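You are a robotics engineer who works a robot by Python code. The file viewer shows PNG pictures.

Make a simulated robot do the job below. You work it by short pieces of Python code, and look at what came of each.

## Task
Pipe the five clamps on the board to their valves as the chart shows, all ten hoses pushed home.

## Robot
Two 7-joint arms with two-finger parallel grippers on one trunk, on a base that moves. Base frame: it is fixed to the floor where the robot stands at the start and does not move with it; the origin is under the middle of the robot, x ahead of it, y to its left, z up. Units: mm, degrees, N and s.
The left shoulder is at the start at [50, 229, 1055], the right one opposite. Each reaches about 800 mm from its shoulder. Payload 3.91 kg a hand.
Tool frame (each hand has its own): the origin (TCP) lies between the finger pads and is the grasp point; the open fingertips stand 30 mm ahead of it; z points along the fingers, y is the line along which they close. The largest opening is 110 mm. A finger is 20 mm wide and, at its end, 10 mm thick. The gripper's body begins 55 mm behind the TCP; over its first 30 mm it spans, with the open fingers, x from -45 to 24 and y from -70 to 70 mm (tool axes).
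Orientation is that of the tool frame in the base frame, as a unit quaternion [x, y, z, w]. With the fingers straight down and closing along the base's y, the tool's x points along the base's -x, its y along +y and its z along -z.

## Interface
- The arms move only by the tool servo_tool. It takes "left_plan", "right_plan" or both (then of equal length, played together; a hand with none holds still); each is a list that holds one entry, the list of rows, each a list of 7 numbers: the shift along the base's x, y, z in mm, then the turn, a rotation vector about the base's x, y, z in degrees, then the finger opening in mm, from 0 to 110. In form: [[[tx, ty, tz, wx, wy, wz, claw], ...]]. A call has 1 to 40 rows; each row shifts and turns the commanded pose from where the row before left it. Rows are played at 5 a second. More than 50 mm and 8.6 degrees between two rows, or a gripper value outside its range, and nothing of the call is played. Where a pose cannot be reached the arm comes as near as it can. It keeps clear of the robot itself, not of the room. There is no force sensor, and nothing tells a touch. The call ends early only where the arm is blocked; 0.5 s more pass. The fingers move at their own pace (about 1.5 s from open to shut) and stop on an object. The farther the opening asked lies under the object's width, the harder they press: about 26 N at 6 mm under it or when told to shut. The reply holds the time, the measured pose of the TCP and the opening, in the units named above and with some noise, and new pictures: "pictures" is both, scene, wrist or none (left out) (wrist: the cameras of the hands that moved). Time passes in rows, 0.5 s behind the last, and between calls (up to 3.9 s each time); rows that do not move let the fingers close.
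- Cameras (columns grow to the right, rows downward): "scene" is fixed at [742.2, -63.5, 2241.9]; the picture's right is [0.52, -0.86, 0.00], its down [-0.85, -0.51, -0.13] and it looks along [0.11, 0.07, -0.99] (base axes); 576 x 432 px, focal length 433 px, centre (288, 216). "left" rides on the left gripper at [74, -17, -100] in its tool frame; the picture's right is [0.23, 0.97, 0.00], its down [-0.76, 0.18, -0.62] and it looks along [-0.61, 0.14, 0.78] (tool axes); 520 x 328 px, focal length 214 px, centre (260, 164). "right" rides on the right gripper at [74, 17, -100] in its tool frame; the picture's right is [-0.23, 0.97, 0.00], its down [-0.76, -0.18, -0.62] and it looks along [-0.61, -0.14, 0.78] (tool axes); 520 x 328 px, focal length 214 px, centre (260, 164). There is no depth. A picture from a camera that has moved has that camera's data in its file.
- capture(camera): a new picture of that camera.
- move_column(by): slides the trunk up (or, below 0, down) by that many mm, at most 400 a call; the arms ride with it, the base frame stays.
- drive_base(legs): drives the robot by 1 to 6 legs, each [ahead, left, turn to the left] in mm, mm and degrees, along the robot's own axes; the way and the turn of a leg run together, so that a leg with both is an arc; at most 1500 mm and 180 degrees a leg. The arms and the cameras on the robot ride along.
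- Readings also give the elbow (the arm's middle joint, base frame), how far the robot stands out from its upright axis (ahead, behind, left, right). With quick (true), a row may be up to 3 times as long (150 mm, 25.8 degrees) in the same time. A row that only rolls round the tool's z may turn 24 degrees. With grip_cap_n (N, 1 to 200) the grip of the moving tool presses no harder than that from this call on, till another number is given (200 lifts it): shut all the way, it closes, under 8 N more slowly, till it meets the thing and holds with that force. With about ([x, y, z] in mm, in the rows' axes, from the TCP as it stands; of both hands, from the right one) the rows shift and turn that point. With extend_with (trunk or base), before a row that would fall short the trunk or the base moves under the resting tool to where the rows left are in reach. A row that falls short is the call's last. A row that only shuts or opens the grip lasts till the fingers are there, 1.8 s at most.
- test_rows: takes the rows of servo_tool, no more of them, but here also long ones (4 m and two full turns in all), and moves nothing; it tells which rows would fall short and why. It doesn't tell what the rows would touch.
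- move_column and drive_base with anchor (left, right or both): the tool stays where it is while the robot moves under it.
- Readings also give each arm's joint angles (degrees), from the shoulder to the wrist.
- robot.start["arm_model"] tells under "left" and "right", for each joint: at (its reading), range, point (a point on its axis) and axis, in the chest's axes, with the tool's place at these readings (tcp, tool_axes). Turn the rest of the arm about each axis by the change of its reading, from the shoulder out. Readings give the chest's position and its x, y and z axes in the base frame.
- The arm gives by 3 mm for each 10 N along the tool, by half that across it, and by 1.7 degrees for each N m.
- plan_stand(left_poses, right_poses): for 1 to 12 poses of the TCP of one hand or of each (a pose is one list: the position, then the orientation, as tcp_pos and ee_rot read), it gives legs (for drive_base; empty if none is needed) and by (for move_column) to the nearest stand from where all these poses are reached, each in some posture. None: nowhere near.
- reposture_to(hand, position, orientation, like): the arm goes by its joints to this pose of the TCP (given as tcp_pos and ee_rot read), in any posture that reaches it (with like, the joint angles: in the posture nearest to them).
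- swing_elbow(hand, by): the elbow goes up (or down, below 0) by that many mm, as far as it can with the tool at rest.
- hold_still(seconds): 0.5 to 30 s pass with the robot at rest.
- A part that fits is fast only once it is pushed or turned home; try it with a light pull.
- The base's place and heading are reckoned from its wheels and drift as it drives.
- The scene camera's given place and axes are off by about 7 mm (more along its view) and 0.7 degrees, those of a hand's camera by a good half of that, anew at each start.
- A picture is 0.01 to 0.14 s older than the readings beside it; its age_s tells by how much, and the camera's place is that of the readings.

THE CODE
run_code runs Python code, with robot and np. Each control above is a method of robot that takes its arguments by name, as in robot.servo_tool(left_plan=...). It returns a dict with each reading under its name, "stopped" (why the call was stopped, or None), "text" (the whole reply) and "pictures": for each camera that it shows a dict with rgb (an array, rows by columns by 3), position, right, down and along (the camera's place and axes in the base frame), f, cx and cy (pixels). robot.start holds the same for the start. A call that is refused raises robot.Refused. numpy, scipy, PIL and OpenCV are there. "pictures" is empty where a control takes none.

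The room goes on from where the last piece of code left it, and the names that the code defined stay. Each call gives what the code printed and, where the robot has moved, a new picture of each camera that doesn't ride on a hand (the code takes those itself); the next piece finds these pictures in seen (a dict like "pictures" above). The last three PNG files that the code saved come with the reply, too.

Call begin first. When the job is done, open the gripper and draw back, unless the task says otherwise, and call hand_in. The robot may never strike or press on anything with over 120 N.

Request:
begin()

```text
The code runs in /workdir/runs/start0.
time_s: 0.0
left_tcp_pos: [410.9, 223.6, 1062.8]
left_ee_rot: [0.0, 1.0, 0.0, 0.001]
left_width: 109.9
left_joint angles: [105.3, 48.3, -72.5, 102.9, -72.2, 115.2, -119.8]
left_elbow: [261.5, 444.0, 1116.5]
right_tcp_pos: [418.0, -196.5, 1001.6]
right_ee_rot: [0.001, 1.0, 0.0, 0.0]
right_width: 109.8
right_joint angles: [89.4, 44.3, -63.3, 107.3, -82.1, 115.2, -115.3]
right_elbow: [286.7, -433.6, 1062.7]
trunk travel left (down, up): [-275.0, 228.0]
robot x, y, heading: [0.2, -1.6, 0.2]
stands out: [463.0, 295.0, 517.0, 503.0]
chest position: [-0.7, -0.0, 1055.0]
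chest axes: [[1.0, 0.0, 0.0], [0.0, 1.0, 0.0], [0.0, 0.0, 1.0]]
at 0 s; pictures: scene
```

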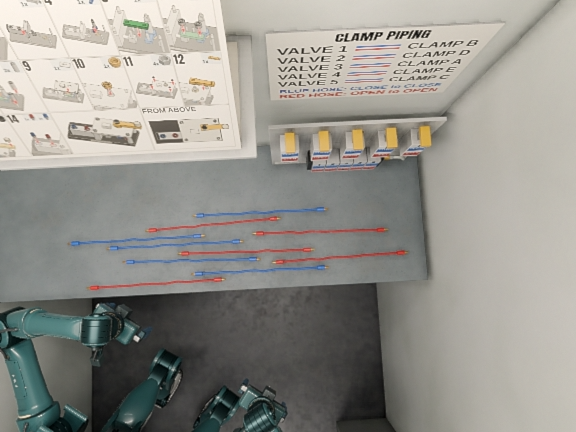

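```python
from PIL import Image
import json
print({k:v for k,v in robot.start.items() if k not in('pictures',)})
for c in ['scene','left','right']:
    r=robot.capture(camera=c)
    p=r['pictures'][c]
    print(c,{k:v for k,v in p.items() if k!='rgb'})
    im=Image.fromarray(p['rgb']); im=im.resize((im.width*2,im.height*2),Image.LANCZOS); im.save(f'{c}.png')
```

```text
{'stopped': None, 'text': 'time_s: 0.0\nleft_tcp_pos: [410.9, 223.6, 1062.8]\nleft_ee_rot: [0.0, 1.0, 0.0, 0.001]\nleft_width: 109.9\nleft_joint angles: [105.3, 48.3, -72.5, 102.9, -72.2, 115.2, -119.8]\nleft_elbow: [261.5, 444.0, 1116.5]\nright_tcp_pos: [418.0, -196.5, 1001.6]\nright_ee_rot: [0.001, 1.0, 0.0, 0.0]\nright_width: 109.8\nright_joint angles: [89.4, 44.3, -63.3, 107.3, -82.1, 115.2, -115.3]\nright_elbow: [286.7, -433.6, 1062.7]\ntrunk travel left (down, up): [-275.0, 228.0]\nrobot x, y, heading: [0.2, -1.6, 0.2]\nstands out: [463.0, 295.0, 517.0, 503.0]\nchest position: [-0.7, -0.0, 1055.0]\nchest axes: [[1.0, 0.0, 0.0], [0.0, 1.0, 0.0], [0.0, 0.0, 1.0]]', 'time_s': 0.0, 'left_tcp_pos': [410.9, 223.6, 1062.8], 'left_ee_rot': [0.0, 1.0, 0.0, 0.001], 'left_width': 109.9, 'left_joint angles': [105.3, 48.3, -72.5, 102.9, -72.2, 115.2, -119.8], 'left_elbow': [261.5, 444.0, 1116.5], 'right_tcp_pos': [418.0, -196.5, 1001.6], 'right_ee_rot': [0.001, 1.0, 0.0, 0.0], 'right_width': 109.8, 'right_joint angles': [89.4, 44.3, -63.3, 107.3, -82.1, 115.2, -115.3], 'right_elbow': [286.7, -433.6, 1062.7], 'trunk travel left (down, up)': [-275.0, 228.0], 'robot x, y, heading': [0.2, -1.6, 0.2], 'stands out': [463.0, 295.0, 517.0, 503.0], 'chest position': [-0.7, -0.0, 1055.0], 'chest axes': [[1.0, 0.0, 0.0], [0.0, 1.0, 0.0], [0.0, 0.0, 1.0]], 'arm_model': {'left': {'at': [105.28, 48.31, -72.54, 102.9, -72.22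, 115.16, -119.79], 'range': [[-66.0, 170.0], [-23.0, 147.0], [-147.0, 147.0], [2.0, 144.0], [-164.0, 164.0], [-115.0, 115.0], [-172.0, 172.0]], 'point': [[50.0, 164.6, 0.0], [50.0, 229.0, 0.0], [109.7, 298.4, 16.3], [261.1, 447.8, 63.9], [319.4, 384.2, 110.3], [411.1, 224.0, 197.3], [411.2, 224.0, 142.3]], 'axis': [[0.0, -1.0, 0.0], [-0.2636, 0.0, 0.9646], [-0.6416, -0.7467, -0.1753], [0.4676, -0.1996, -0.8611], [-0.4495, 0.7851, -0.426], [0.8675, 0.4974, 0.0012], [-0.0016, 0.0002, 1.0]], 'slides': [False, False, False, False, False, False, False], 'tcp': [411.4, 223.9, 7.3], 'tool_axes': [[-1.0, -0.0006, -0.0016], [-0.0006, 1.0, -0.0002], [0.0016, -0.0002, -1.0]]}, 'right': {'at': [89.39, 44.28, -63.28, 107.31, -82.09, 115.16, -115.31], 'range': [[-66.0, 170.0], [-23.0, 147.0], [-147.0, 147.0], [2.0, 144.0], [-164.0, 164.0], [-115.0, 115.0], [-172.0, 172.0]], 'point': [[50.0, -164.6, 0.0], [50.0, -229.0, 0.0], [116.6, -293.9, -0.7], [284.5, -432.6, 6.5], [339.0, -363.6, 49.8], [418.0, -196.7, 136.5], [418.0, -196.7, 81.5]], 'axis': [[0.0, -1.0, 0.0], [-0.0106, 0.0, -0.9999], [0.7159, -0.6981, -0.0076], [-0.3044, -0.3219, 0.8965], [0.3868, 0.8183, 0.4252], [-0.9041, 0.4274, 0.0], [0.0, 0.0, -1.0]], 'slides': [False, False, False, False, False, False, False], 'tcp': [418.0, -196.7, -53.5], 'tool_axes': [[-1.0, -0.0002, 0.0], [-0.0002, 1.0, 0.0], [0.0, 0.0, -1.0]]}}}
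scene {'position': array([ 742.2,  -63.5, 2241.9]), 'right': array([ 0.517, -0.856,  0.   ]), 'down': array([-0.8486, -0.5126, -0.131 ]), 'along': array([ 0.1121,  0.0677, -0.9914]), 'f': 433.1, 'cx': 288.0, 'cy': 216.0, 'age_s': 0.117}
left {'position': array([ 336.6,  207. , 1162.1]), 'right': array([-0.2276,  0.9738, -0.001 ]), 'down': array([0.7602, 0.1783, 0.6247]), 'along': array([ 0.6085,  0.1415, -0.7808]), 'f': 213.9, 'cx': 260.0, 'cy': 164.0, 'age_s': 0.017}
right {'position': array([ 343.3, -180.3, 1100.5]), 'right': array([ 0.2284,  0.9736, -0.0018]), 'down': array([ 0.7618, -0.1775,  0.623 ]), 'along': array([ 0.6062, -0.1437, -0.7822]), 'f': 213.9, 'cx': 260.0, 'cy': 164.0, 'age_s': 0.044}
at 0 s; pictures: scene.png, left.png, right.png
```

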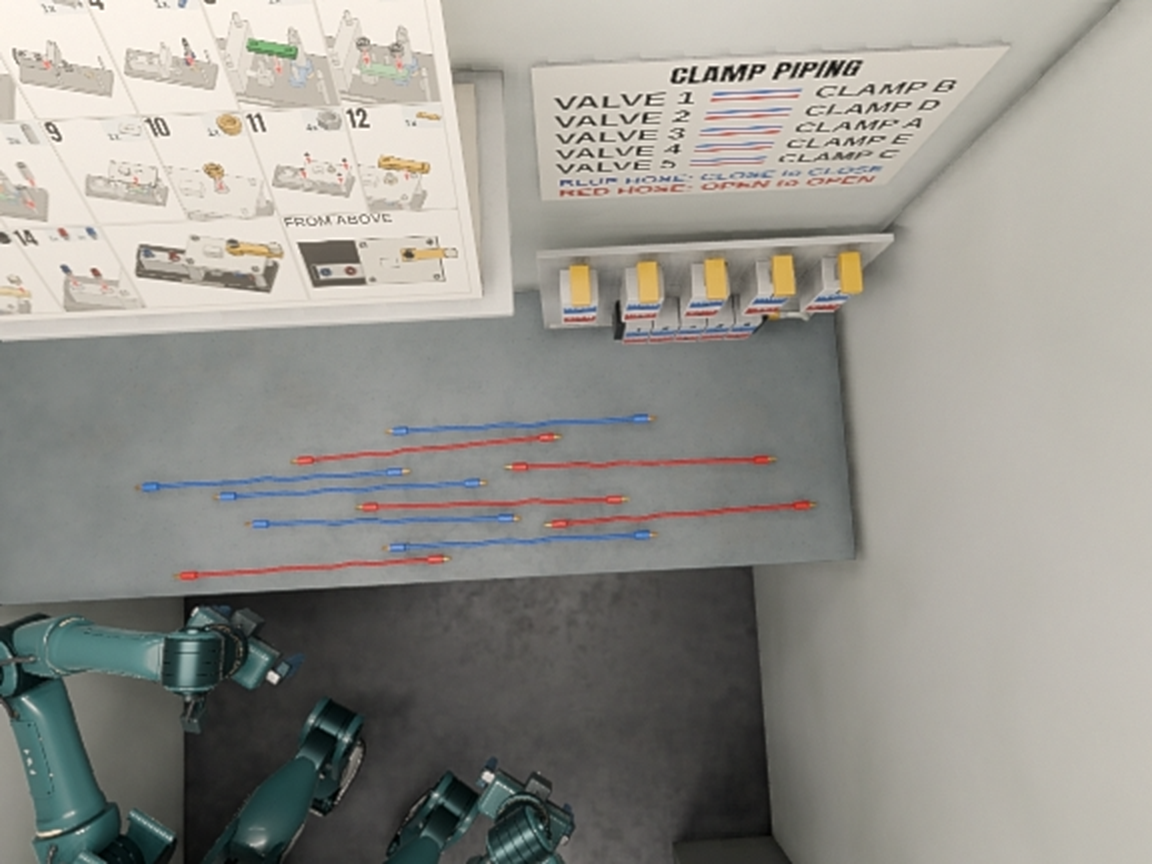

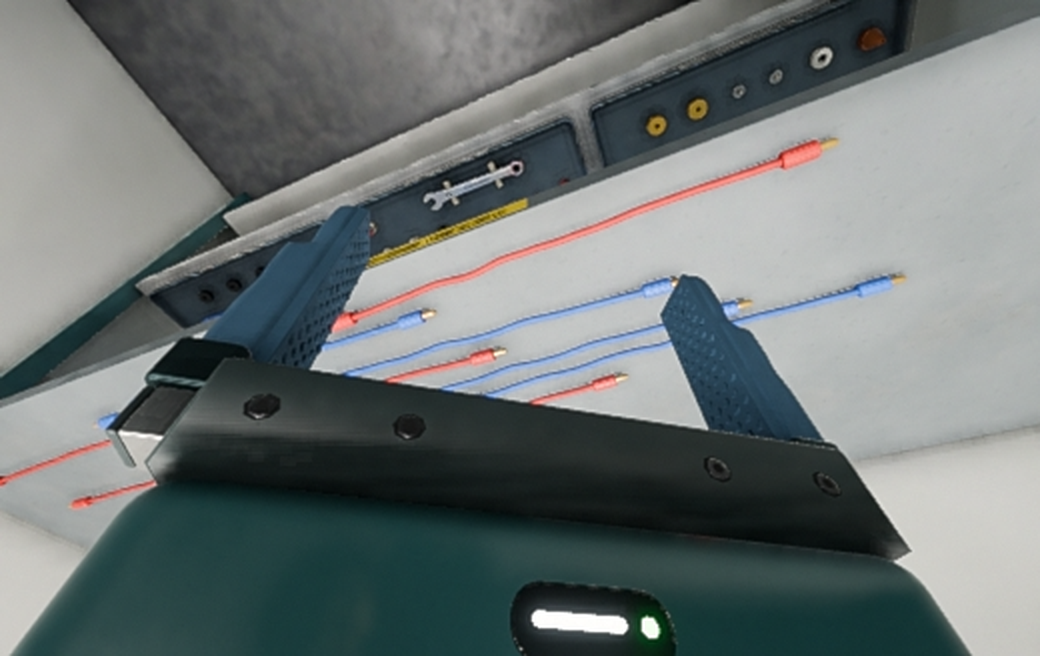

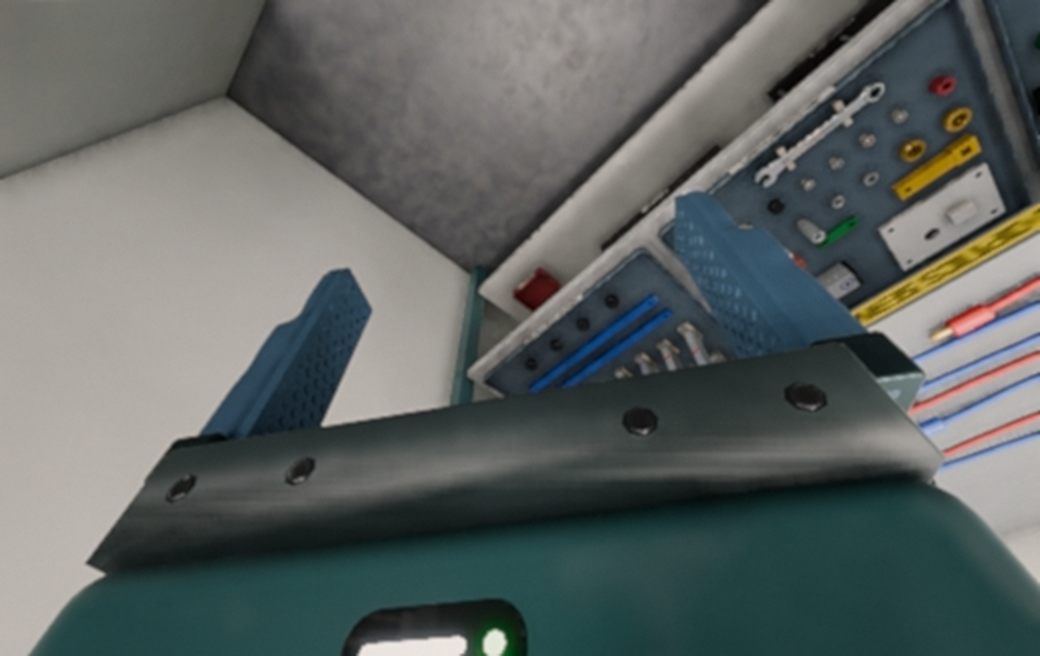

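```python
import cv2, time
from scipy.spatial.transform import Rotation as Rot
np.set_printoptions(precision=2,suppress=True,linewidth=160)
def ray(p,u,v):
    d=np.array(p['along'])+np.array(p['right'])*(u-p['cx'])/p['f']+np.array(p['down'])*(v-p['cy'])/p['f']
    return np.array(p['position'],float),d/np.linalg.norm(d)
def onz(p,u,v,z):
    o,d=ray(p,u,v); return o+d*(z-o[2])/d[2]
def onplane(p,u,v,p0,n):
    o,d=ray(p,u,v); return o+d*np.dot(np.array(p0)-o,n)/np.dot(d,n)
def tri(rays):
    A=np.zeros((3,3));b=np.zeros(3)
    for o,d in rays:
        M=np.eye(3)-np.outer(d,d);A+=M;b+=M@o
    x=np.linalg.solve(A,b)
    return x,[float(np.linalg.norm(np.cross(x-o,d))) for o,d in rays]
def proj(p,X):
    d=np.array(X,float)-np.array(p['position'])
    z=d@np.array(p['along'])
    return np.stack([p['cx']+p['f']*(d@np.array(p['right']))/z,p['cy']+p['f']*(d@np.array(p['down']))/z],-1)
def cap(c):
    return robot.capture(camera=c)['pictures'][c]
def show(p,name,s=2,box=None,flip=False):
    im=Image.fromarray(p['rgb'])
    if box: im=im.crop(box)
    im=im.resize((int(im.width*s),int(im.height*s)),Image.BICUBIC)
    if flip: im=im.rotate(180)
    im.save(name+'.png')
S0=cap('scene');L0=cap('left');R0=cap('right')
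# red hose nearest, left end
x,e=tri([ray(S0,187/2,576/2),ray(L0,800/2,154/2)]);print(x,e)
x,e=tri([ray(S0,149/2,487/2),ray(L0,874/2,287/2)]);print(x,e)
x,e=tri([ray(S0,437/2,559/2),ray(R0,972/2,319/2)]);print(x,e)
show(S0,'a',5,(250,0,520,190))
```

```text
[381.88 443.31 825.79] [6.964091276648212, 6.9640912766481975]
[469.36 575.84 833.85] [5.529265781317637, 5.529265781317746]
[612.75 113.55 840.27] [4.075163670694129, 4.07516367069408]
at 0 s; pictures: a.png
```

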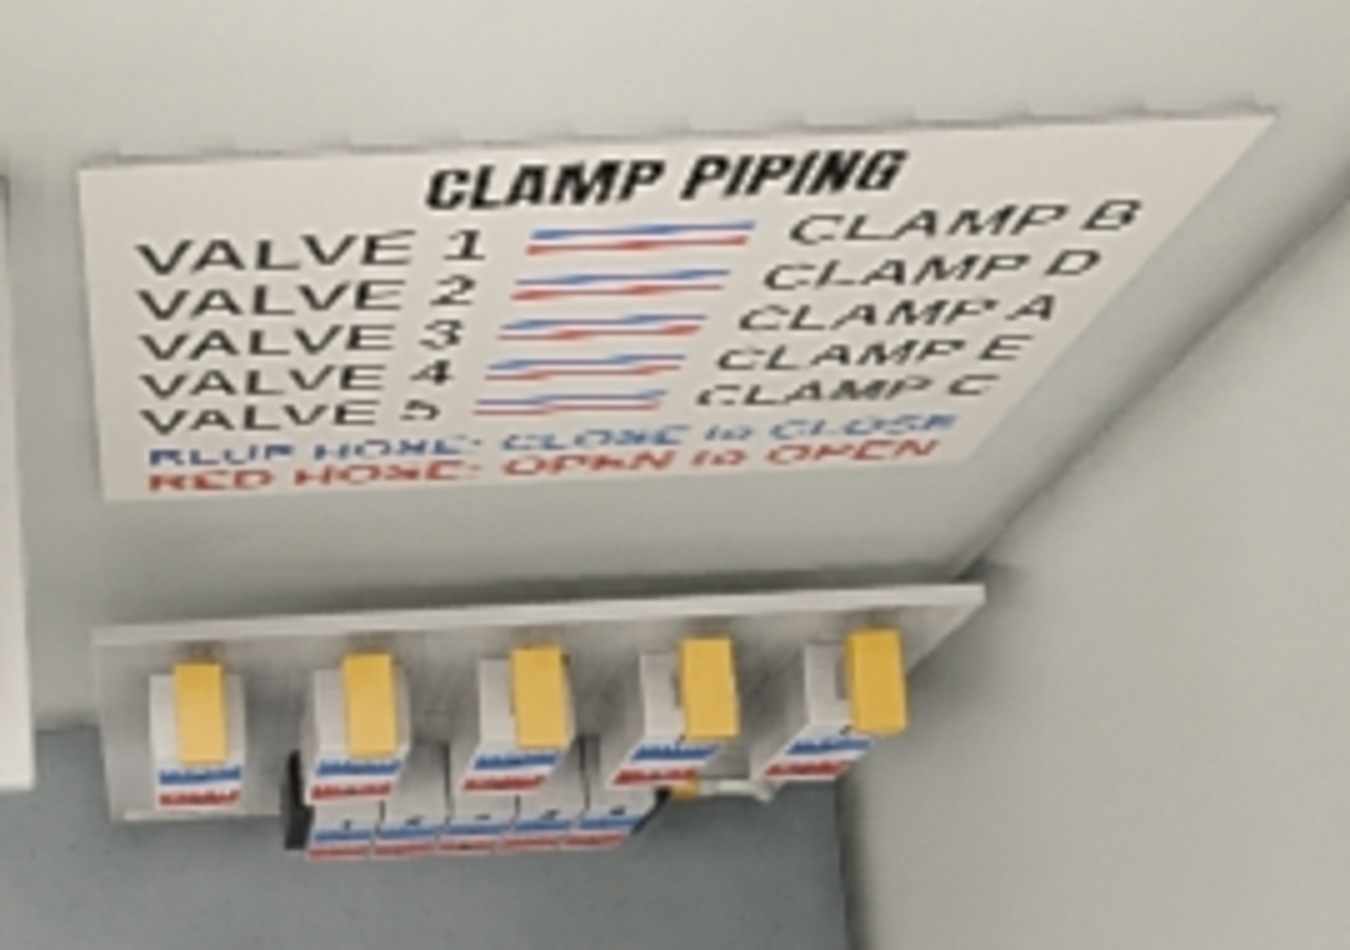

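```python
zt=825
pts={'edgeL':(0,603/2),'edgeR':(855/2,558/2),'backR':(835/2,318/2),'boardL':(545/2,329/2),'boardR':(803/2,319/2),'backL':(520/2,291/2)}
W={k:onz(S0,*v,zt) for k,v in pts.items()}
for k,v in W.items(): print(k,v)
d=W['edgeL']-W['edgeR'];print(np.degrees(np.arctan2(d[1],d[0]))-90)
d=W['backR']-W['edgeR'];print(np.degrees(np.arctan2(d[1],d[0])))
th=np.radians(33.5)
n=np.array([np.cos(th),np.sin(th),0]);l=np.array([-np.sin(th),np.cos(th),0])
for k,v in W.items(): print(k,v@n,v@l)
for uv in [(538,253),(892,236)]:
    x=onplane(S0,uv[0]/2,uv[1]/2,W['boardL'],n);print(x,x@n,x@l)
for uv in [(184,600),(752,567),(773,835),(675,843),(184,860)]:
    x=onz(S0,uv[0]/2,uv[1]/2,0);print('floor',x,x@n,x@l)
```

```text
edgeL [186.15 682.69 825.  ]
edgeR [ 959.81 -459.74  825.  ]
backR [1292.53 -239.18  825.  ]
boardL [1024.62  167.79  825.  ]
boardR [1263.25 -194.03  825.  ]
backL [1058.88  238.09  825.  ]
34.106010506215625
33.53966578035462
edgeL 532.0255296824016 466.5399708545029
edgeR 546.6186245708939 -913.125165671147
backR 945.8118039425306 -912.848804800656
boardL 947.025586842494 -425.61095270536543
boardR 946.313505376898 -859.0308045535091
backL 1014.391259442071 -385.8939846646214
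[1027.24  163.84 1203.8 ] 947.0255868424942 -430.34985437818136
[1268.64 -200.89 1214.33] 947.0255868424941 -867.7305666125573
floor [110.61 720.68   0.  ] 490.0094506081138 539.9187612786786
floor [ 930.29 -475.88    0.  ] 513.0999040452981 -910.2964651416753
floor [ 390.41 -842.08    0.  ] -139.220276456017 -917.6842060941483
floor [ 249.67 -645.18   -0.  ] -147.90501332707117 -675.8103764037032
floor [-406.58  364.88    0.  ] -137.6492810918108 528.6689917313889
at 0 s; pictures: none, as the robot has not moved
```

```python
AM=robot.start['arm_model']
def fk(hand,q,full=False):
    m=AM[hand];R=np.eye(3);t=np.zeros(3);P=[];A=[]
    for i in range(7):
        p=np.array(m['point'][i]);a=np.array(m['axis'][i]);a=a/np.linalg.norm(a)
        P.append(R@p+t);A.append(R@a)
        Ri=Rot.from_rotvec(a*np.radians(q[i]-m['at'][i])).as_matrix()
        t=R@(p-Ri@p)+t;R=R@Ri
    T=R@np.array(m['tcp'])+t;Rt=R@np.array(m['tool_axes']).T
    return (T,Rt,np.array(P),np.array(A)) if full else (T,Rt)
for h in ['left','right']:
    T,Rt,P,A=fk(h,[0]*7,True);print(h,T,'\n',Rt,'\n',P,'\n',A)
for uv,z in [((166,365),150),((166,352),100),((222,392),150),((166,352),250)]:
    print(onz(S0,*uv,z))
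show(S0,'a',3,(0,280,430,432))
import inspect
print([m for m in dir(robot) if not m.startswith('_')])
```

```text
left [  49.92  228.81 -800.  ] 
 [[-1.  0. -0.]
 [ 0.  1. -0.]
 [ 0. -0. -1.]] 
 [[  50.    164.6     0.  ]
 [  50.    229.      0.  ]
 [  49.99  228.94  -92.98]
 [  69.98  228.95 -310.03]
 [  50.02  228.95 -405.94]
 [  49.94  228.95 -610.  ]
 [  49.94  228.92 -665.  ]] 
 [[ 0. -1.  0.]
 [ 1.  0.  0.]
 [-0.  0.  1.]
 [ 0. -1.  0.]
 [ 0.  0.  1.]
 [ 0. -1.  0.]
 [ 0.  0.  1.]]
right [  50.11 -228.86 -799.92] 
 [[-1. -0.  0.]
 [-0.  1.  0.]
 [-0.  0. -1.]] 
 [[  50.   -164.6     0.  ]
 [  50.   -229.      0.  ]
 [  50.01 -228.96  -92.99]
 [  70.   -228.95 -309.97]
 [  50.03 -228.96 -405.93]
 [  50.09 -228.87 -609.92]
 [  50.1  -228.87 -664.92]] 
 [[ 0. -1.  0.]
 [-1.  0. -0.]
 [ 0.  0. -1.]
 [ 0. -1. -0.]
 [ 0. -0. -1.]
 [ 0. -1. -0.]
 [ 0.  0. -1.]]
[ 85.29 203.88 150.  ]
[119.86 243.23 100.  ]
[118.35 -83.85 150.  ]
[163.45 221.75 250.  ]
['Refused', 'start']
at 0 s; pictures: a.png
```

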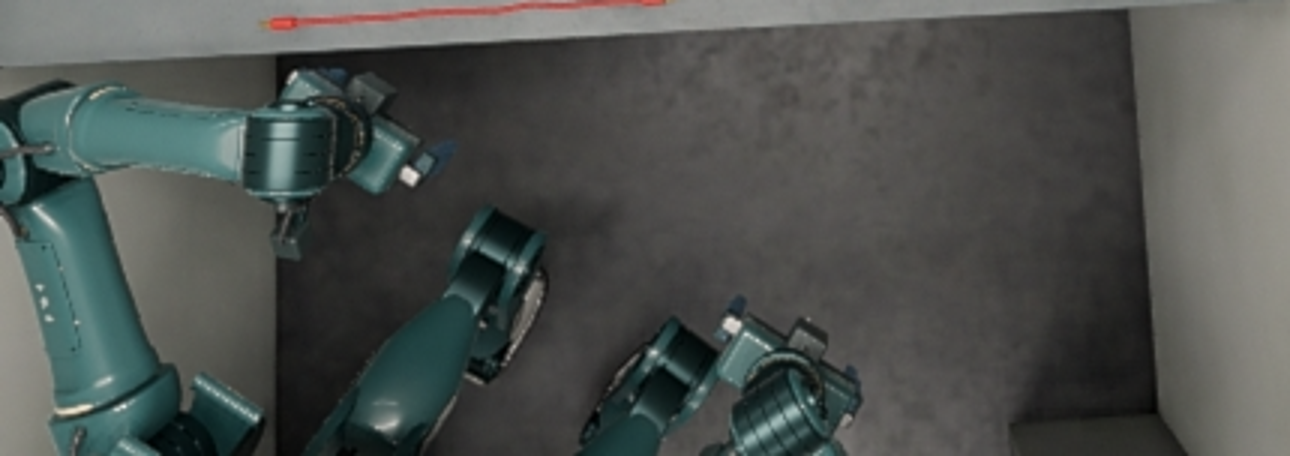

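```python
ST={'r':robot.start}
def pose(h,r=None):
    r=r or ST['r']
    return np.array(r[h+'_tcp_pos'],float),Rot.from_quat(r[h+'_ee_rot']).as_matrix()
GRIP={'left':110,'right':110}
def mkrows(p0,R0,p1,R1,g,step=40,ang=7.5,n=None):
    dp=np.array(p1)-p0;w=np.degrees(Rot.from_matrix(R1@R0.T).as_rotvec())
    if n is None: n=max(1,int(np.ceil(max(np.linalg.norm(dp)/step,np.linalg.norm(w)/ang))))
    return [[*map(float,dp/n),*map(float,w/n),float(g)] for _ in range(n)]
def brief(r,hs=('left','right')):
    for h in hs:
        print(h,r[h+'_tcp_pos'],r[h+'_ee_rot'],'w',r[h+'_width'],'q',r[h+'_joint angles'],'el',r[h+'_elbow'])
    if r['stopped']: print('STOPPED',r['stopped'])
def servo(h,rows,**kw):
    kw.setdefault('pictures','none')
    if kw['pictures']=='none': kw.pop('pictures')
    r=robot.servo_tool(**{h+'_plan':[rows]},**kw);ST['r']=r
    return r
def Rtool(head,pitch,roll=0):
    # head: azimuth of tool z; pitch: degrees below horizontal; roll 0 = tool x up/forward (camera above), 180 = camera below
    a=np.radians(head);b=np.radians(pitch)
    z=np.array([np.cos(a)*np.cos(b),np.sin(a)*np.cos(b),-np.sin(b)])
    x=np.array([np.cos(a)*np.sin(b),np.sin(a)*np.sin(b),np.cos(b)])
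    R=np.stack([x,np.cross(z,x),z],1)
    return R@Rot.from_euler('z',roll,degrees=True).as_matrix()
p,R=pose('right')
rows=mkrows(p,R,[640,-170,1080],Rtool(12,25,180),110)
print(robot.test_rows(right_plan=[rows])['text'])
r=servo('right',rows);print(r['text'])
P=cap('right');show(P,'a',2.5,flip=True)
```

```text
every row is in reach
time_s: 2.3
left_tcp_pos: [410.9, 223.6, 1062.8]
left_ee_rot: [0.0, 1.0, 0.0, 0.001]
left_width: 109.9
left_joint angles: [105.2, 48.4, -72.6, 103.0, -72.3, 115.1, -119.8]
left_elbow: [261.5, 444.0, 1116.5]
right_tcp_pos: [637.8, -169.3, 1079.9]
right_ee_rot: [-0.09, 0.839, 0.055, 0.534]
right_width: 109.8
right_joint angles: [92.1, 43.2, -73.8, 97.1, -131.8, 59.3, -131.4]
right_elbow: [289.7, -427.4, 1070.7]
right joints allow a turn about the tool's z of: [340.0, -80.0]
trunk travel left (down, up): [-275.0, 228.0]
robot x, y, heading: [0.2, -1.6, 0.2]
stands out: [683.0, 295.0, 517.0, 496.0]
chest position: [-0.6, 0.1, 1055.9]
chest axes: [[1.0, 0.0, 0.0], [0.0, 1.0, -0.0001], [0.0, 0.0001, 1.0]]
at 2 s; pictures: scene, a.png
```

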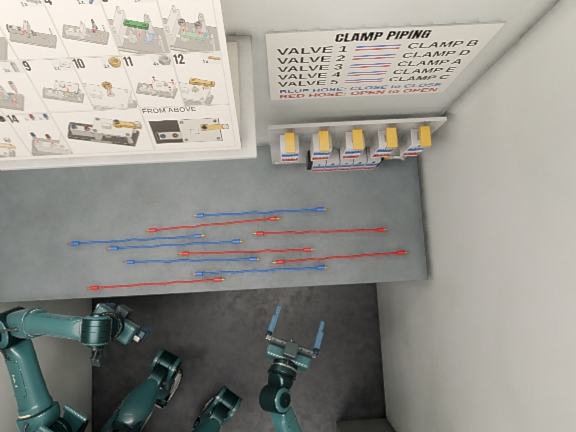

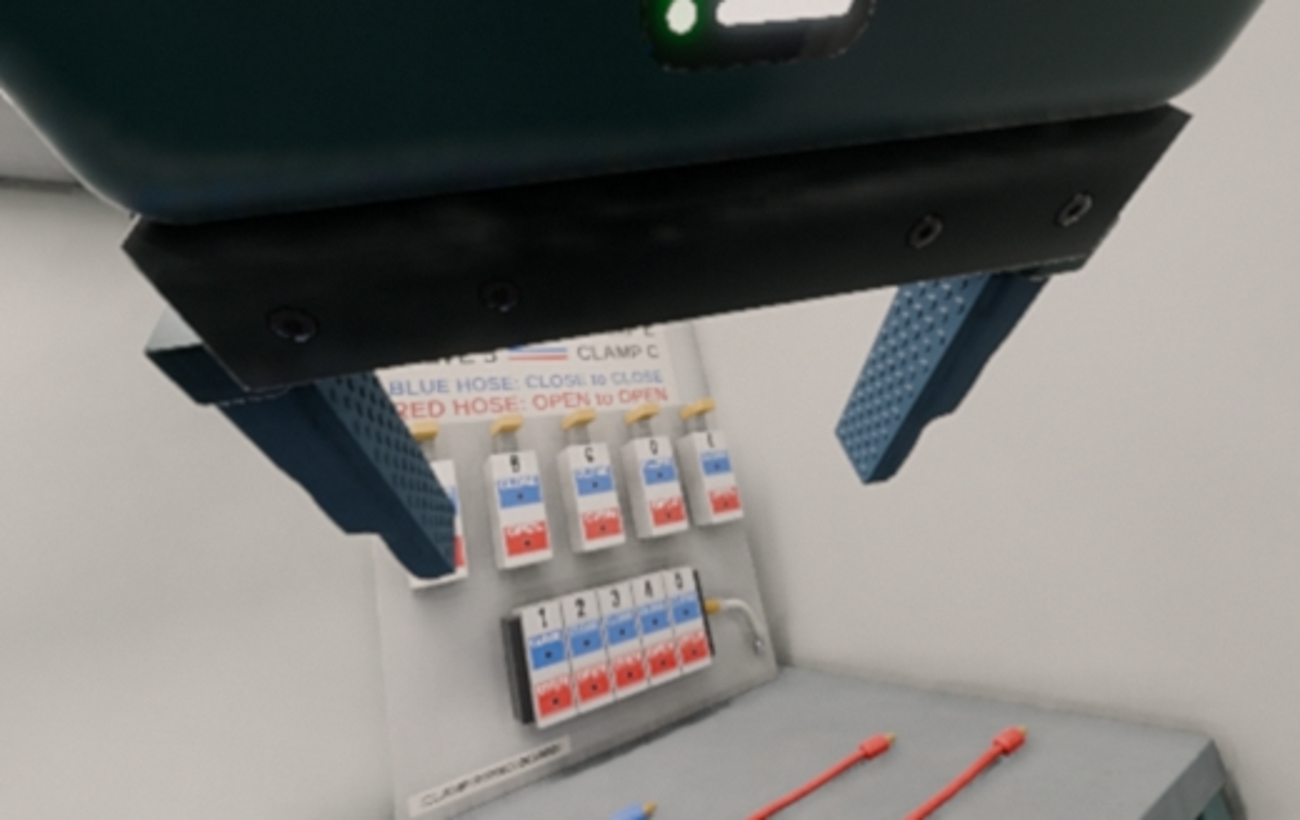

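```python
P1=P
th=np.radians(33.7)
n=np.array([np.cos(th),np.sin(th),0]);l=np.array([-np.sin(th),np.cos(th),0])
hs=[('b',(398,431),(641,418)),('r',(303,460),(548,437)),('r',(517,467),(763,460)),('b',(149,487),(397,471)),('b',(227,496),(474,483)),('r',(368,507),(615,499)),('b',(259,524),(507,518)),('r',(557,524),(804,505)),('b',(396,547),(643,535)),('r',(187,576),(437,559))]
for c,a,b in hs:
    A=onz(S0,a[0]/2,a[1]/2,835);B=onz(S0,b[0]/2,b[1]/2,835)
    print(c,round(A@n),round(A@l),'|',round(B@n),round(B@l),round(np.linalg.norm(A-B)))
p,R=pose('right')
r=servo('right',mkrows(p,R,[480,-200,1080],Rtool(5,35,180),110));brief(r,['right'])
v=-110*l
r=robot.drive_base(legs=[[float(v[0]),float(v[1]),0],[0,0,33.5]]);ST['r']=r;print(r['text'])
```

```text
b 783 -182 | 786 -581 399
r 742 -26 | 762 -427 401
r 715 -374 | 708 -776 401
b 709 224 | 717 -179 403
b 689 97 | 692 -304 401
r 661 -131 | 656 -531 400
b 641 45 | 633 -355 401
r 619 -436 | 632 -837 401
b 594 -175 | 596 -573 398
r 563 160 | 572 -241 401
right [481.6, -200.2, 1079.5] [-0.036, 0.886, 0.021, 0.463] w 109.8 q [98.5, 57.5, -70.6, 127.5, -120.0, 84.0, -116.3] el [228.7, -477.6, 1092.2]
time_s: 6.9
left_tcp_pos: [282.5, 322.9, 1062.4]
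left_ee_rot: [-0.284, 0.959, 0.0, 0.0]
left_width: 109.9
left_joint angles: [105.1, 48.4, -72.6, 103.1, -72.4, 114.9, -119.8]
left_elbow: [34.0, 424.4, 1120.5]
right_tcp_pos: [571.9, 5.5, 1080.9]
right_ee_rot: [-0.287, 0.839, 0.15, 0.437]
right_width: 109.8
right_joint angles: [98.6, 57.3, -70.6, 127.3, -119.8, 84.1, -116.4]
right_elbow: [518.0, -366.9, 1093.9]
trunk travel left (down, up): [-277.0, 226.0]
robot x, y, heading: [61.7, -89.5, 33.1]
stands out: [517.0, 295.0, 517.0, 544.0]
chest position: [60.7, -91.8, 1055.6]
chest axes: [[0.8376, 0.5464, 0.0], [-0.5464, 0.8376, 0.0002], [0.0001, -0.0001, 1.0]]
at 7 s; pictures: scene
```

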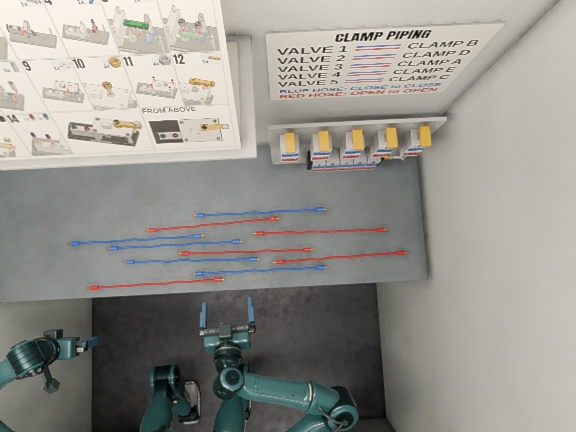

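```python
r=robot.drive_base(legs=[[150,-190,0]]);ST['r']=r;print(r['text'])
P=cap('right');show(P,'a',2.5,flip=True)
```

```text
time_s: 9.5
left_tcp_pos: [514.0, 245.2, 1062.2]
left_ee_rot: [-0.286, 0.958, 0.001, 0.001]
left_width: 109.9
left_joint angles: [105.1, 48.4, -72.6, 103.1, -72.4, 115.0, -119.8]
left_elbow: [264.0, 349.1, 1117.1]
right_tcp_pos: [804.0, -71.7, 1080.7]
right_ee_rot: [-0.287, 0.839, 0.151, 0.437]
right_width: 109.8
right_joint angles: [98.5, 57.4, -70.6, 127.3, -119.8, 84.1, -116.4]
right_elbow: [746.8, -442.5, 1090.2]
trunk travel left (down, up): [-277.0, 226.0]
robot x, y, heading: [291.4, -164.2, 32.9]
stands out: [517.0, 295.0, 517.0, 544.0]
chest position: [292.4, -167.6, 1056.1]
chest axes: [[0.8368, 0.5475, -0.0001], [-0.5475, 0.8368, 0.0002], [0.0002, -0.0001, 1.0]]
at 9 s; pictures: scene, a.png
```

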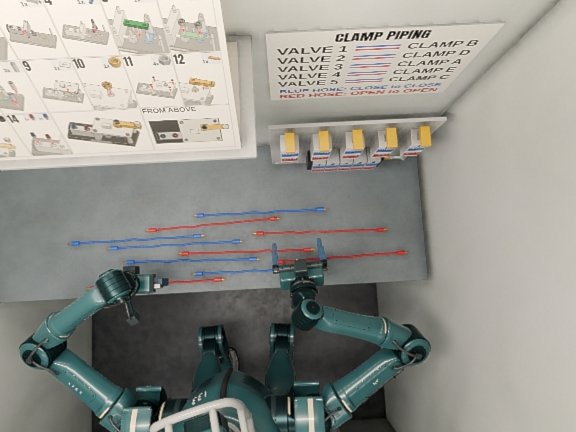

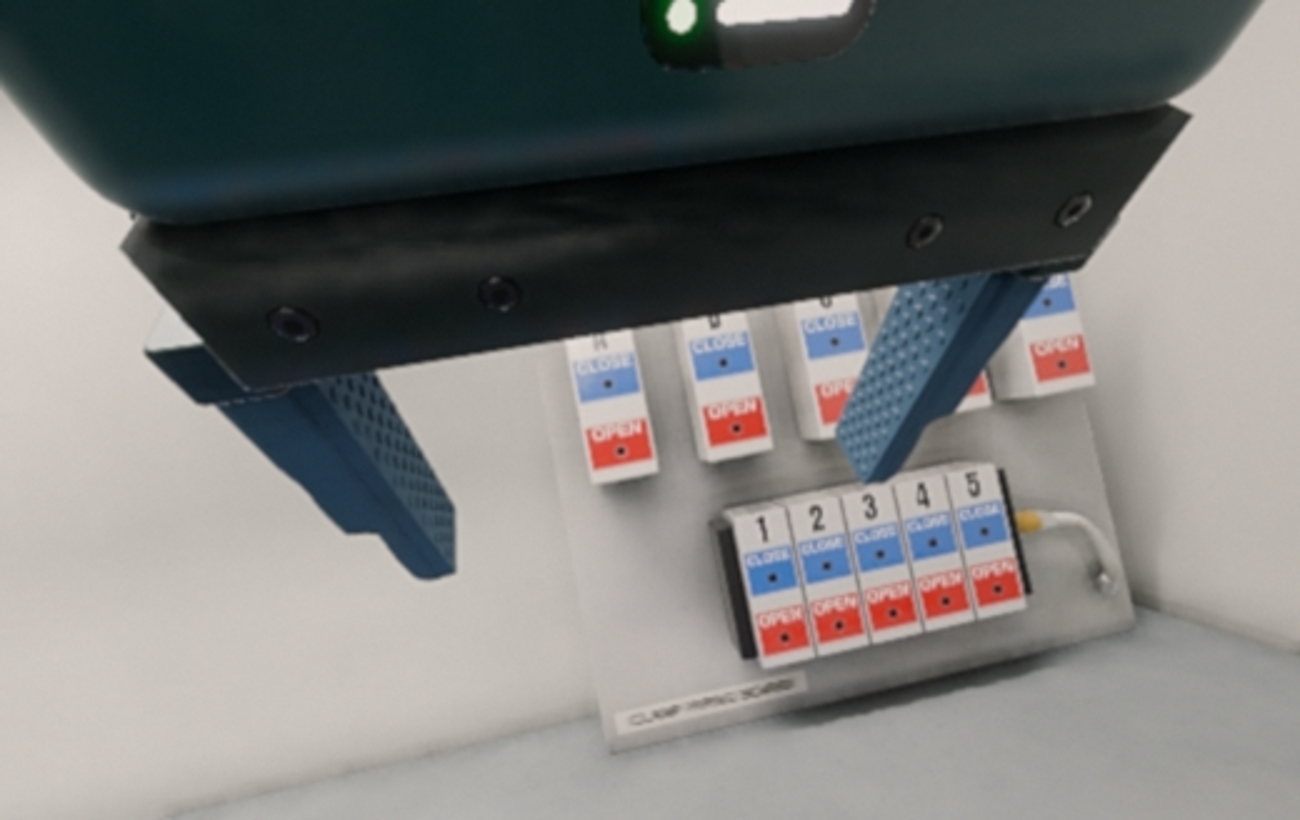

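```python
P2=P
def unflip(x,y,s=2.5): return (520-x/s-0.5,328-y/s-0.5)
TB=np.stack([n,l,[0,0,1]],1)   # table -> base
def T2B(v): return TB@np.array(v,float)
def B2T(v): return TB.T@np.array(v,float)
m={'Bb':((520,496),(723,362)),'Br':((527,543),(736,428)),'Eb':((716,466),(1047,302)),'Er':((724,502),(1062,364)),'1b':((548,654),(772,578)),'1r':((555,701),(785,638)),'5b':((686,611),(984,531)),'5r':((693,651),(997,589))}
for k,(a,b) in m.items():
    x,e=tri([ray(P1,*unflip(*a)),ray(P2,*unflip(*b))]);print(k,B2T(x),np.round(e,1))
for i in range(5):
    r=robot.hold_still(seconds=0.5);ST['r']=r
    print(r['right_tcp_pos'],r['right_ee_rot'],r['chest position'],r['robot x, y, heading'],r['right_joint angles'])
r=robot.capture(camera='right');print(r.keys());print(r['text'])
```

```text
Bb [ 969.82 -602.38 1127.76] [1.6 1.6]
Br [ 962.2  -600.37 1070.17] [0.2 0.2]
Eb [ 857.77 -811.49 1115.14] [2. 2.]
Er [ 856.24 -810.15 1071.05] [1.5 1.5]
1b [ 905.74 -591.01  956.25] [1.3 1.3]
1r [ 902.58 -590.47  912.68] [1.8 1.8]
5b [ 889.95 -749.66  960.87] [1.9 1.9]
5r [ 886.14 -746.53  919.35] [2.6 2.6]
[804.2, -71.7, 1080.9] [-0.287, 0.839, 0.151, 0.437] [292.6, -167.7, 1056.1] [291.7, -164.3, 32.9] [98.6, 57.3, -70.6, 127.3, -119.8, 84.1, -116.4]
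[804.2, -71.7, 1080.9] [-0.287, 0.839, 0.151, 0.437] [292.6, -167.7, 1056.1] [291.7, -164.3, 32.9] [98.6, 57.3, -70.6, 127.3, -119.8, 84.1, -116.4]
[804.2, -71.7, 1080.8] [-0.287, 0.839, 0.151, 0.437] [292.6, -167.7, 1056.1] [291.7, -164.3, 32.9] [98.5, 57.3, -70.6, 127.3, -119.8, 84.1, -116.4]
[804.2, -71.7, 1080.8] [-0.287, 0.839, 0.151, 0.437] [292.6, -167.7, 1056.1] [291.7, -164.3, 32.9] [98.5, 57.3, -70.6, 127.3, -119.8, 84.1, -116.4]
[804.2, -71.7, 1080.8] [-0.287, 0.839, 0.151, 0.437] [292.6, -167.7, 1056.1] [291.7, -164.3, 32.9] [98.6, 57.3, -70.6, 127.3, -119.8, 84.1, -116.4]
dict_keys(['stopped', 'text', 'taken', 'pictures'])
taken
at 12 s; pictures: scene
```

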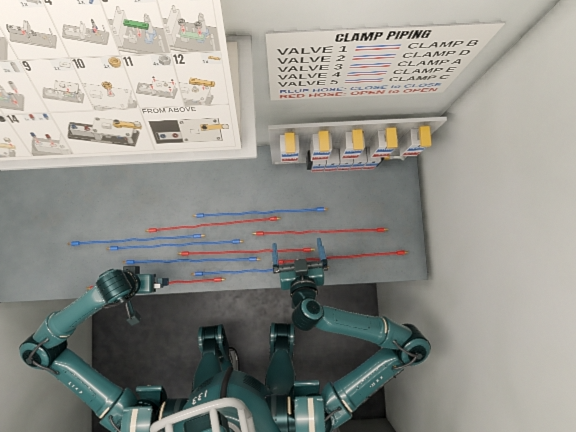

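```python
def RT(az,pitch,roll=180): return Rtool(33.7+az,pitch,roll)
def goto(h,p,R=None,g=None,step=40,ang=7.5,settle=1,**kw):
    p0,R0=pose(h)
    if R is None: R=R0
    if g is None: g=GRIP[h]
    GRIP[h]=g
    rows=mkrows(p0,R0,p,R,g,step,ang)+[[0,0,0,0,0,0,float(g)]]*settle
    while rows:
        r=servo(h,rows[:40],**kw);rows=rows[40:]
        if r['stopped']: print('STOPPED',r['stopped']);break
    return r
def rep(h,p=None,R=None):
    r=ST['r'];p1,R1=pose(h)
    s=f"{h} T{B2T(p1).round(1)} w {r[h+'_width']} q {r[h+'_joint angles']} elT {B2T(r[h+'_elbow']).round(0)}"
    if p is not None: s+=f" err {B2T(p1-p).round(1)}"
    if R is not None: s+=f" rot {B2T(np.degrees(Rot.from_matrix(R1@R.T).as_rotvec())).round(1)}"
    print(s)
CAL=[]
def calshot(h,T,R):
    p=T2B(T);r=goto(h,p,R);rep(h,p,R)
    r=robot.hold_still(seconds=0.5);ST['r']=r;rep(h,p,R)
    P=cap(h);CAL.append((h,P,pose(h)));return P
P=calshot('right',[740,-620,1080],RT(-5,25))
show(P,'a',2.5,flip=True)
P=calshot('right',[790,-620,1010],RT(-5,35))
show(P,'b',2.5,flip=True)
```

```text
right T[ 737.9 -619.1 1079. ] w 109.8 q [91.5, 62.2, -72.5, 108.0, -134.2, 65.9, -125.5] elT [ 357. -797. 1064.] err [-2.1  0.9 -1. ] rot [-0.3  0.1  0.2]
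right T[ 737.8 -619.  1078.9] w 109.8 q [91.5, 62.2, -72.5, 108.1, -134.3, 66.0, -125.4] elT [ 357. -797. 1064.] err [-2.2  1.  -1.1] rot [-0.3  0.1  0.2]
right T[ 793.3 -620.9 1011.8] w 109.8 q [87.7, 53.7, -75.4, 92.4, -129.4, 62.6, -131.5] elT [ 395. -771. 1055.] err [ 3.3 -0.9  1.8] rot [0.4 0.  0.1]
right T[ 793.3 -620.9 1011.9] w 109.8 q [87.7, 53.8, -75.4, 92.5, -129.5, 62.7, -131.5] elT [ 395. -771. 1055.] err [ 3.3 -0.9  1.9] rot [ 0.5 -0.1 -0. ]
at 15 s; pictures: scene, a.png, b.png
```

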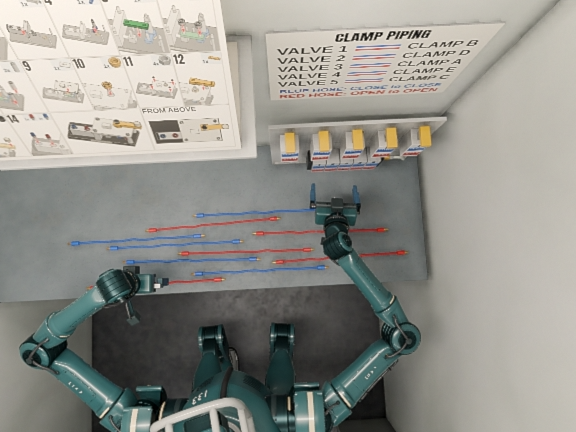

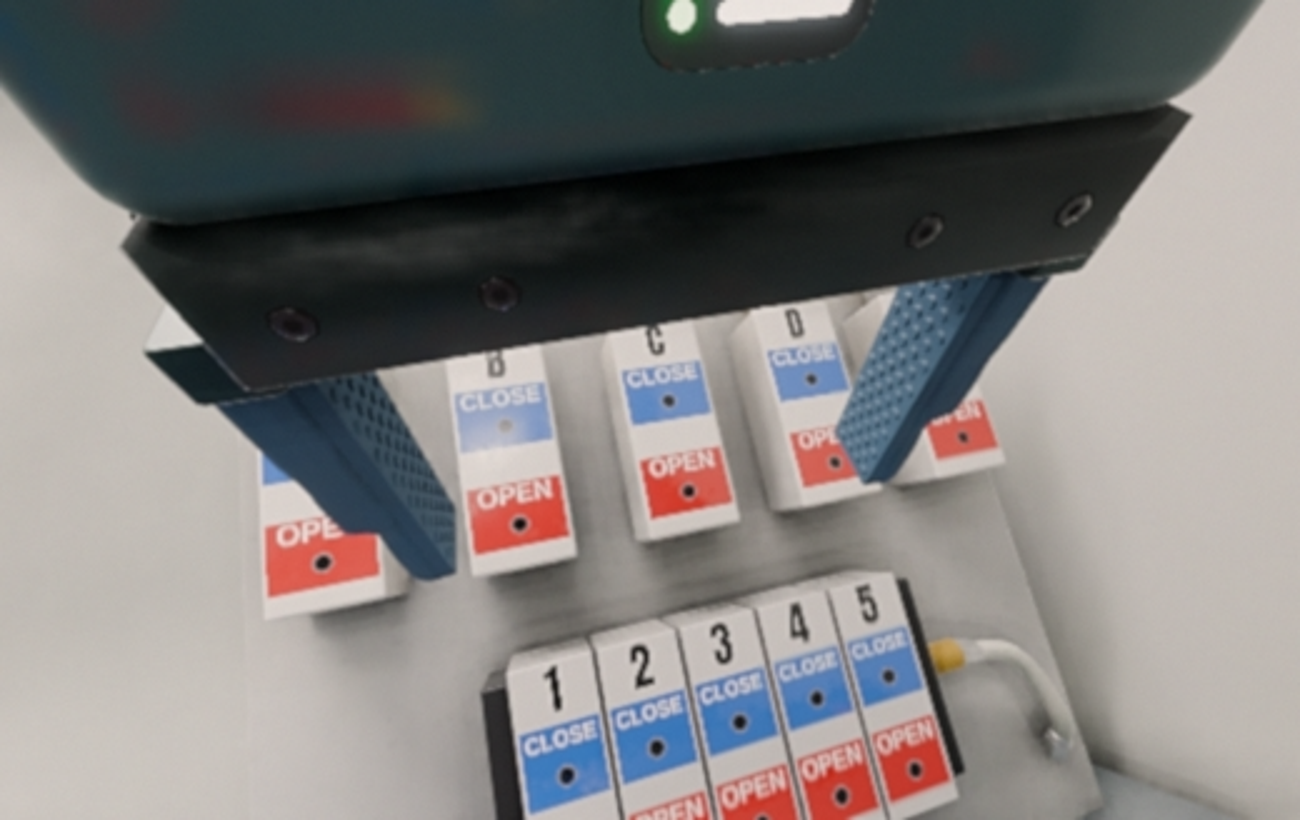

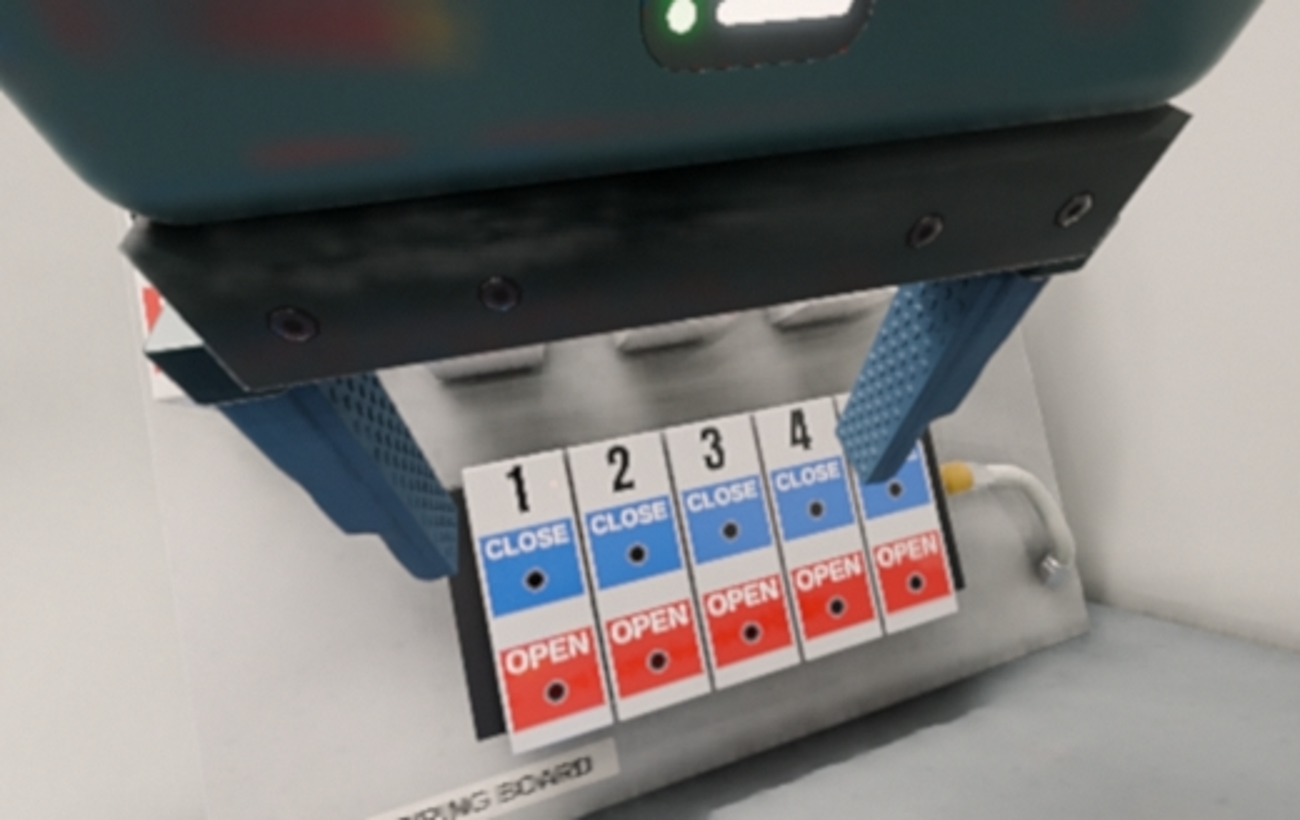

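```python
def calshot(h,T,R):
    p=T2B(T)
    p0,R0=pose(h)
    t=robot.test_rows(**{h+'_plan':[mkrows(p0,R0,p,R,110)]})['text']
    if 'every row is in reach' not in t: print('skip',T,t[:300]);return None
    r=goto(h,p,R)
    r=robot.hold_still(seconds=0.5);ST['r']=r;rep(h,p,R)
    P=cap(h);CAL.append((h,P,pose(h)));return P
views=[([800,-670,985],RT(0,45)),([780,-680,1010],RT(-25,35,205)),([780,-620,1020],RT(20,35,180)),([770,-660,1080],RT(0,40,215)),([770,-660,1110],RT(0,35,160)),([790,-580,1140],RT(0,45,180)),([790,-730,1140],RT(-10,45,180)),([740,-660,1020],RT(0,10,180)),([760,-640,1020],RT(-10,20,240)),([700,-620,1060],RT(-10,30,180))]
ims=[]
for T,R in views:
    P=calshot('right',T,R)
    if P: ims.append(P['rgb'][::-1,::-1])
def sheet(ims,name,cols=3,s=1):
    h,w=ims[0].shape[:2];rows=(len(ims)+cols-1)//cols
    M=np.zeros((rows*h,cols*w,3),np.uint8)
    for i,a in enumerate(ims): M[i//cols*h:i//cols*h+a.shape[0],i%cols*w:i%cols*w+a.shape[1]]=a
    im=Image.fromarray(M);im=im.resize((int(im.width*s),int(im.height*s)),Image.BICUBIC);im.save(name+'.png')
sheet(ims,'a')
```

```text
right T[ 798.2 -668.6  984.5] w 109.8 q [87.6, 55.0, -75.2, 81.3, -113.5, 61.6, -151.9] elT [ 390. -777. 1053.] err [-1.8  1.4 -0.5] rot [ 0.1 -0.4  0.2]
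right T[ 779.9 -682.1 1008.8] w 109.8 q [86.4, 54.1, -74.3, 91.5, -139.6, 75.6, -92.8] elT [ 394. -774. 1054.] err [-0.1 -2.1 -1.2] rot [-0.1  0.4 -0.1]
right T[ 781.1 -618.7 1021.8] w 109.8 q [87.2, 59.8, -73.5, 88.8, -100.4, 49.7, -169.5] elT [ 367. -793. 1058.] err [1.1 1.3 1.8] rot [ 0.1  0.  -0.2]
right T[ 771.6 -660.8 1077.2] w 109.8 q [96.4, 57.6, -73.2, 87.5, -111.8, 68.4, -115.0] elT [ 376. -786. 1086.] err [ 1.6 -0.8 -2.8] rot [-0.   0.1  0.3]
right T[ 769.5 -660.7 1111.2] w 109.8 q [101.2, 58.6, -76.1, 88.9, -112.7, 65.9, -167.8] elT [ 369. -788. 1096.] err [-0.5 -0.7  1.2] rot [-0.2  0.1 -0.2]
right T[ 789.4 -578.5 1139.6] w 109.8 q [106.0, 41.1, -74.8, 75.5, -109.4, 80.0, -147.4] elT [ 429. -726. 1130.] err [-0.6  1.5 -0.4] rot [ 0.1 -0.2  0.2]
right T[ 791.4 -731.4 1139.4] w 109.8 q [106.3, 49.5, -74.3, 64.0, -110.2, 78.2, -158.0] elT [ 402. -755. 1126.] err [ 1.4 -1.4 -0.6] rot [ 0.1 -0.1 -0. ]
right T[ 739.1 -659.6 1021. ] w 109.8 q [76.2, 73.2, -74.9, 111.3, -162.8, 39.3, -107.8] elT [ 302. -822. 1040.] err [-0.9  0.4  1. ] rot [ 0.1  0.2 -0.1]
right T[ 758.7 -640.7 1018.1] w 109.8 q [73.4, 61.0, -64.2, 107.2, -153.1, 62.2, -57.9] elT [ 358. -793. 1017.] err [-1.3 -0.7 -1.9] rot [-0.4  0.2 -0.1]
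right T[ 699.8 -617.4 1062.9] w 109.8 q [90.2, 64.2, -71.6, 115.7, -133.8, 76.1, -118.7] elT [ 347. -802. 1070.] err [-0.2  2.6  2.9] rot [ 0.1 -0.1 -0.4]
at 39 s; pictures: scene, a.png
```

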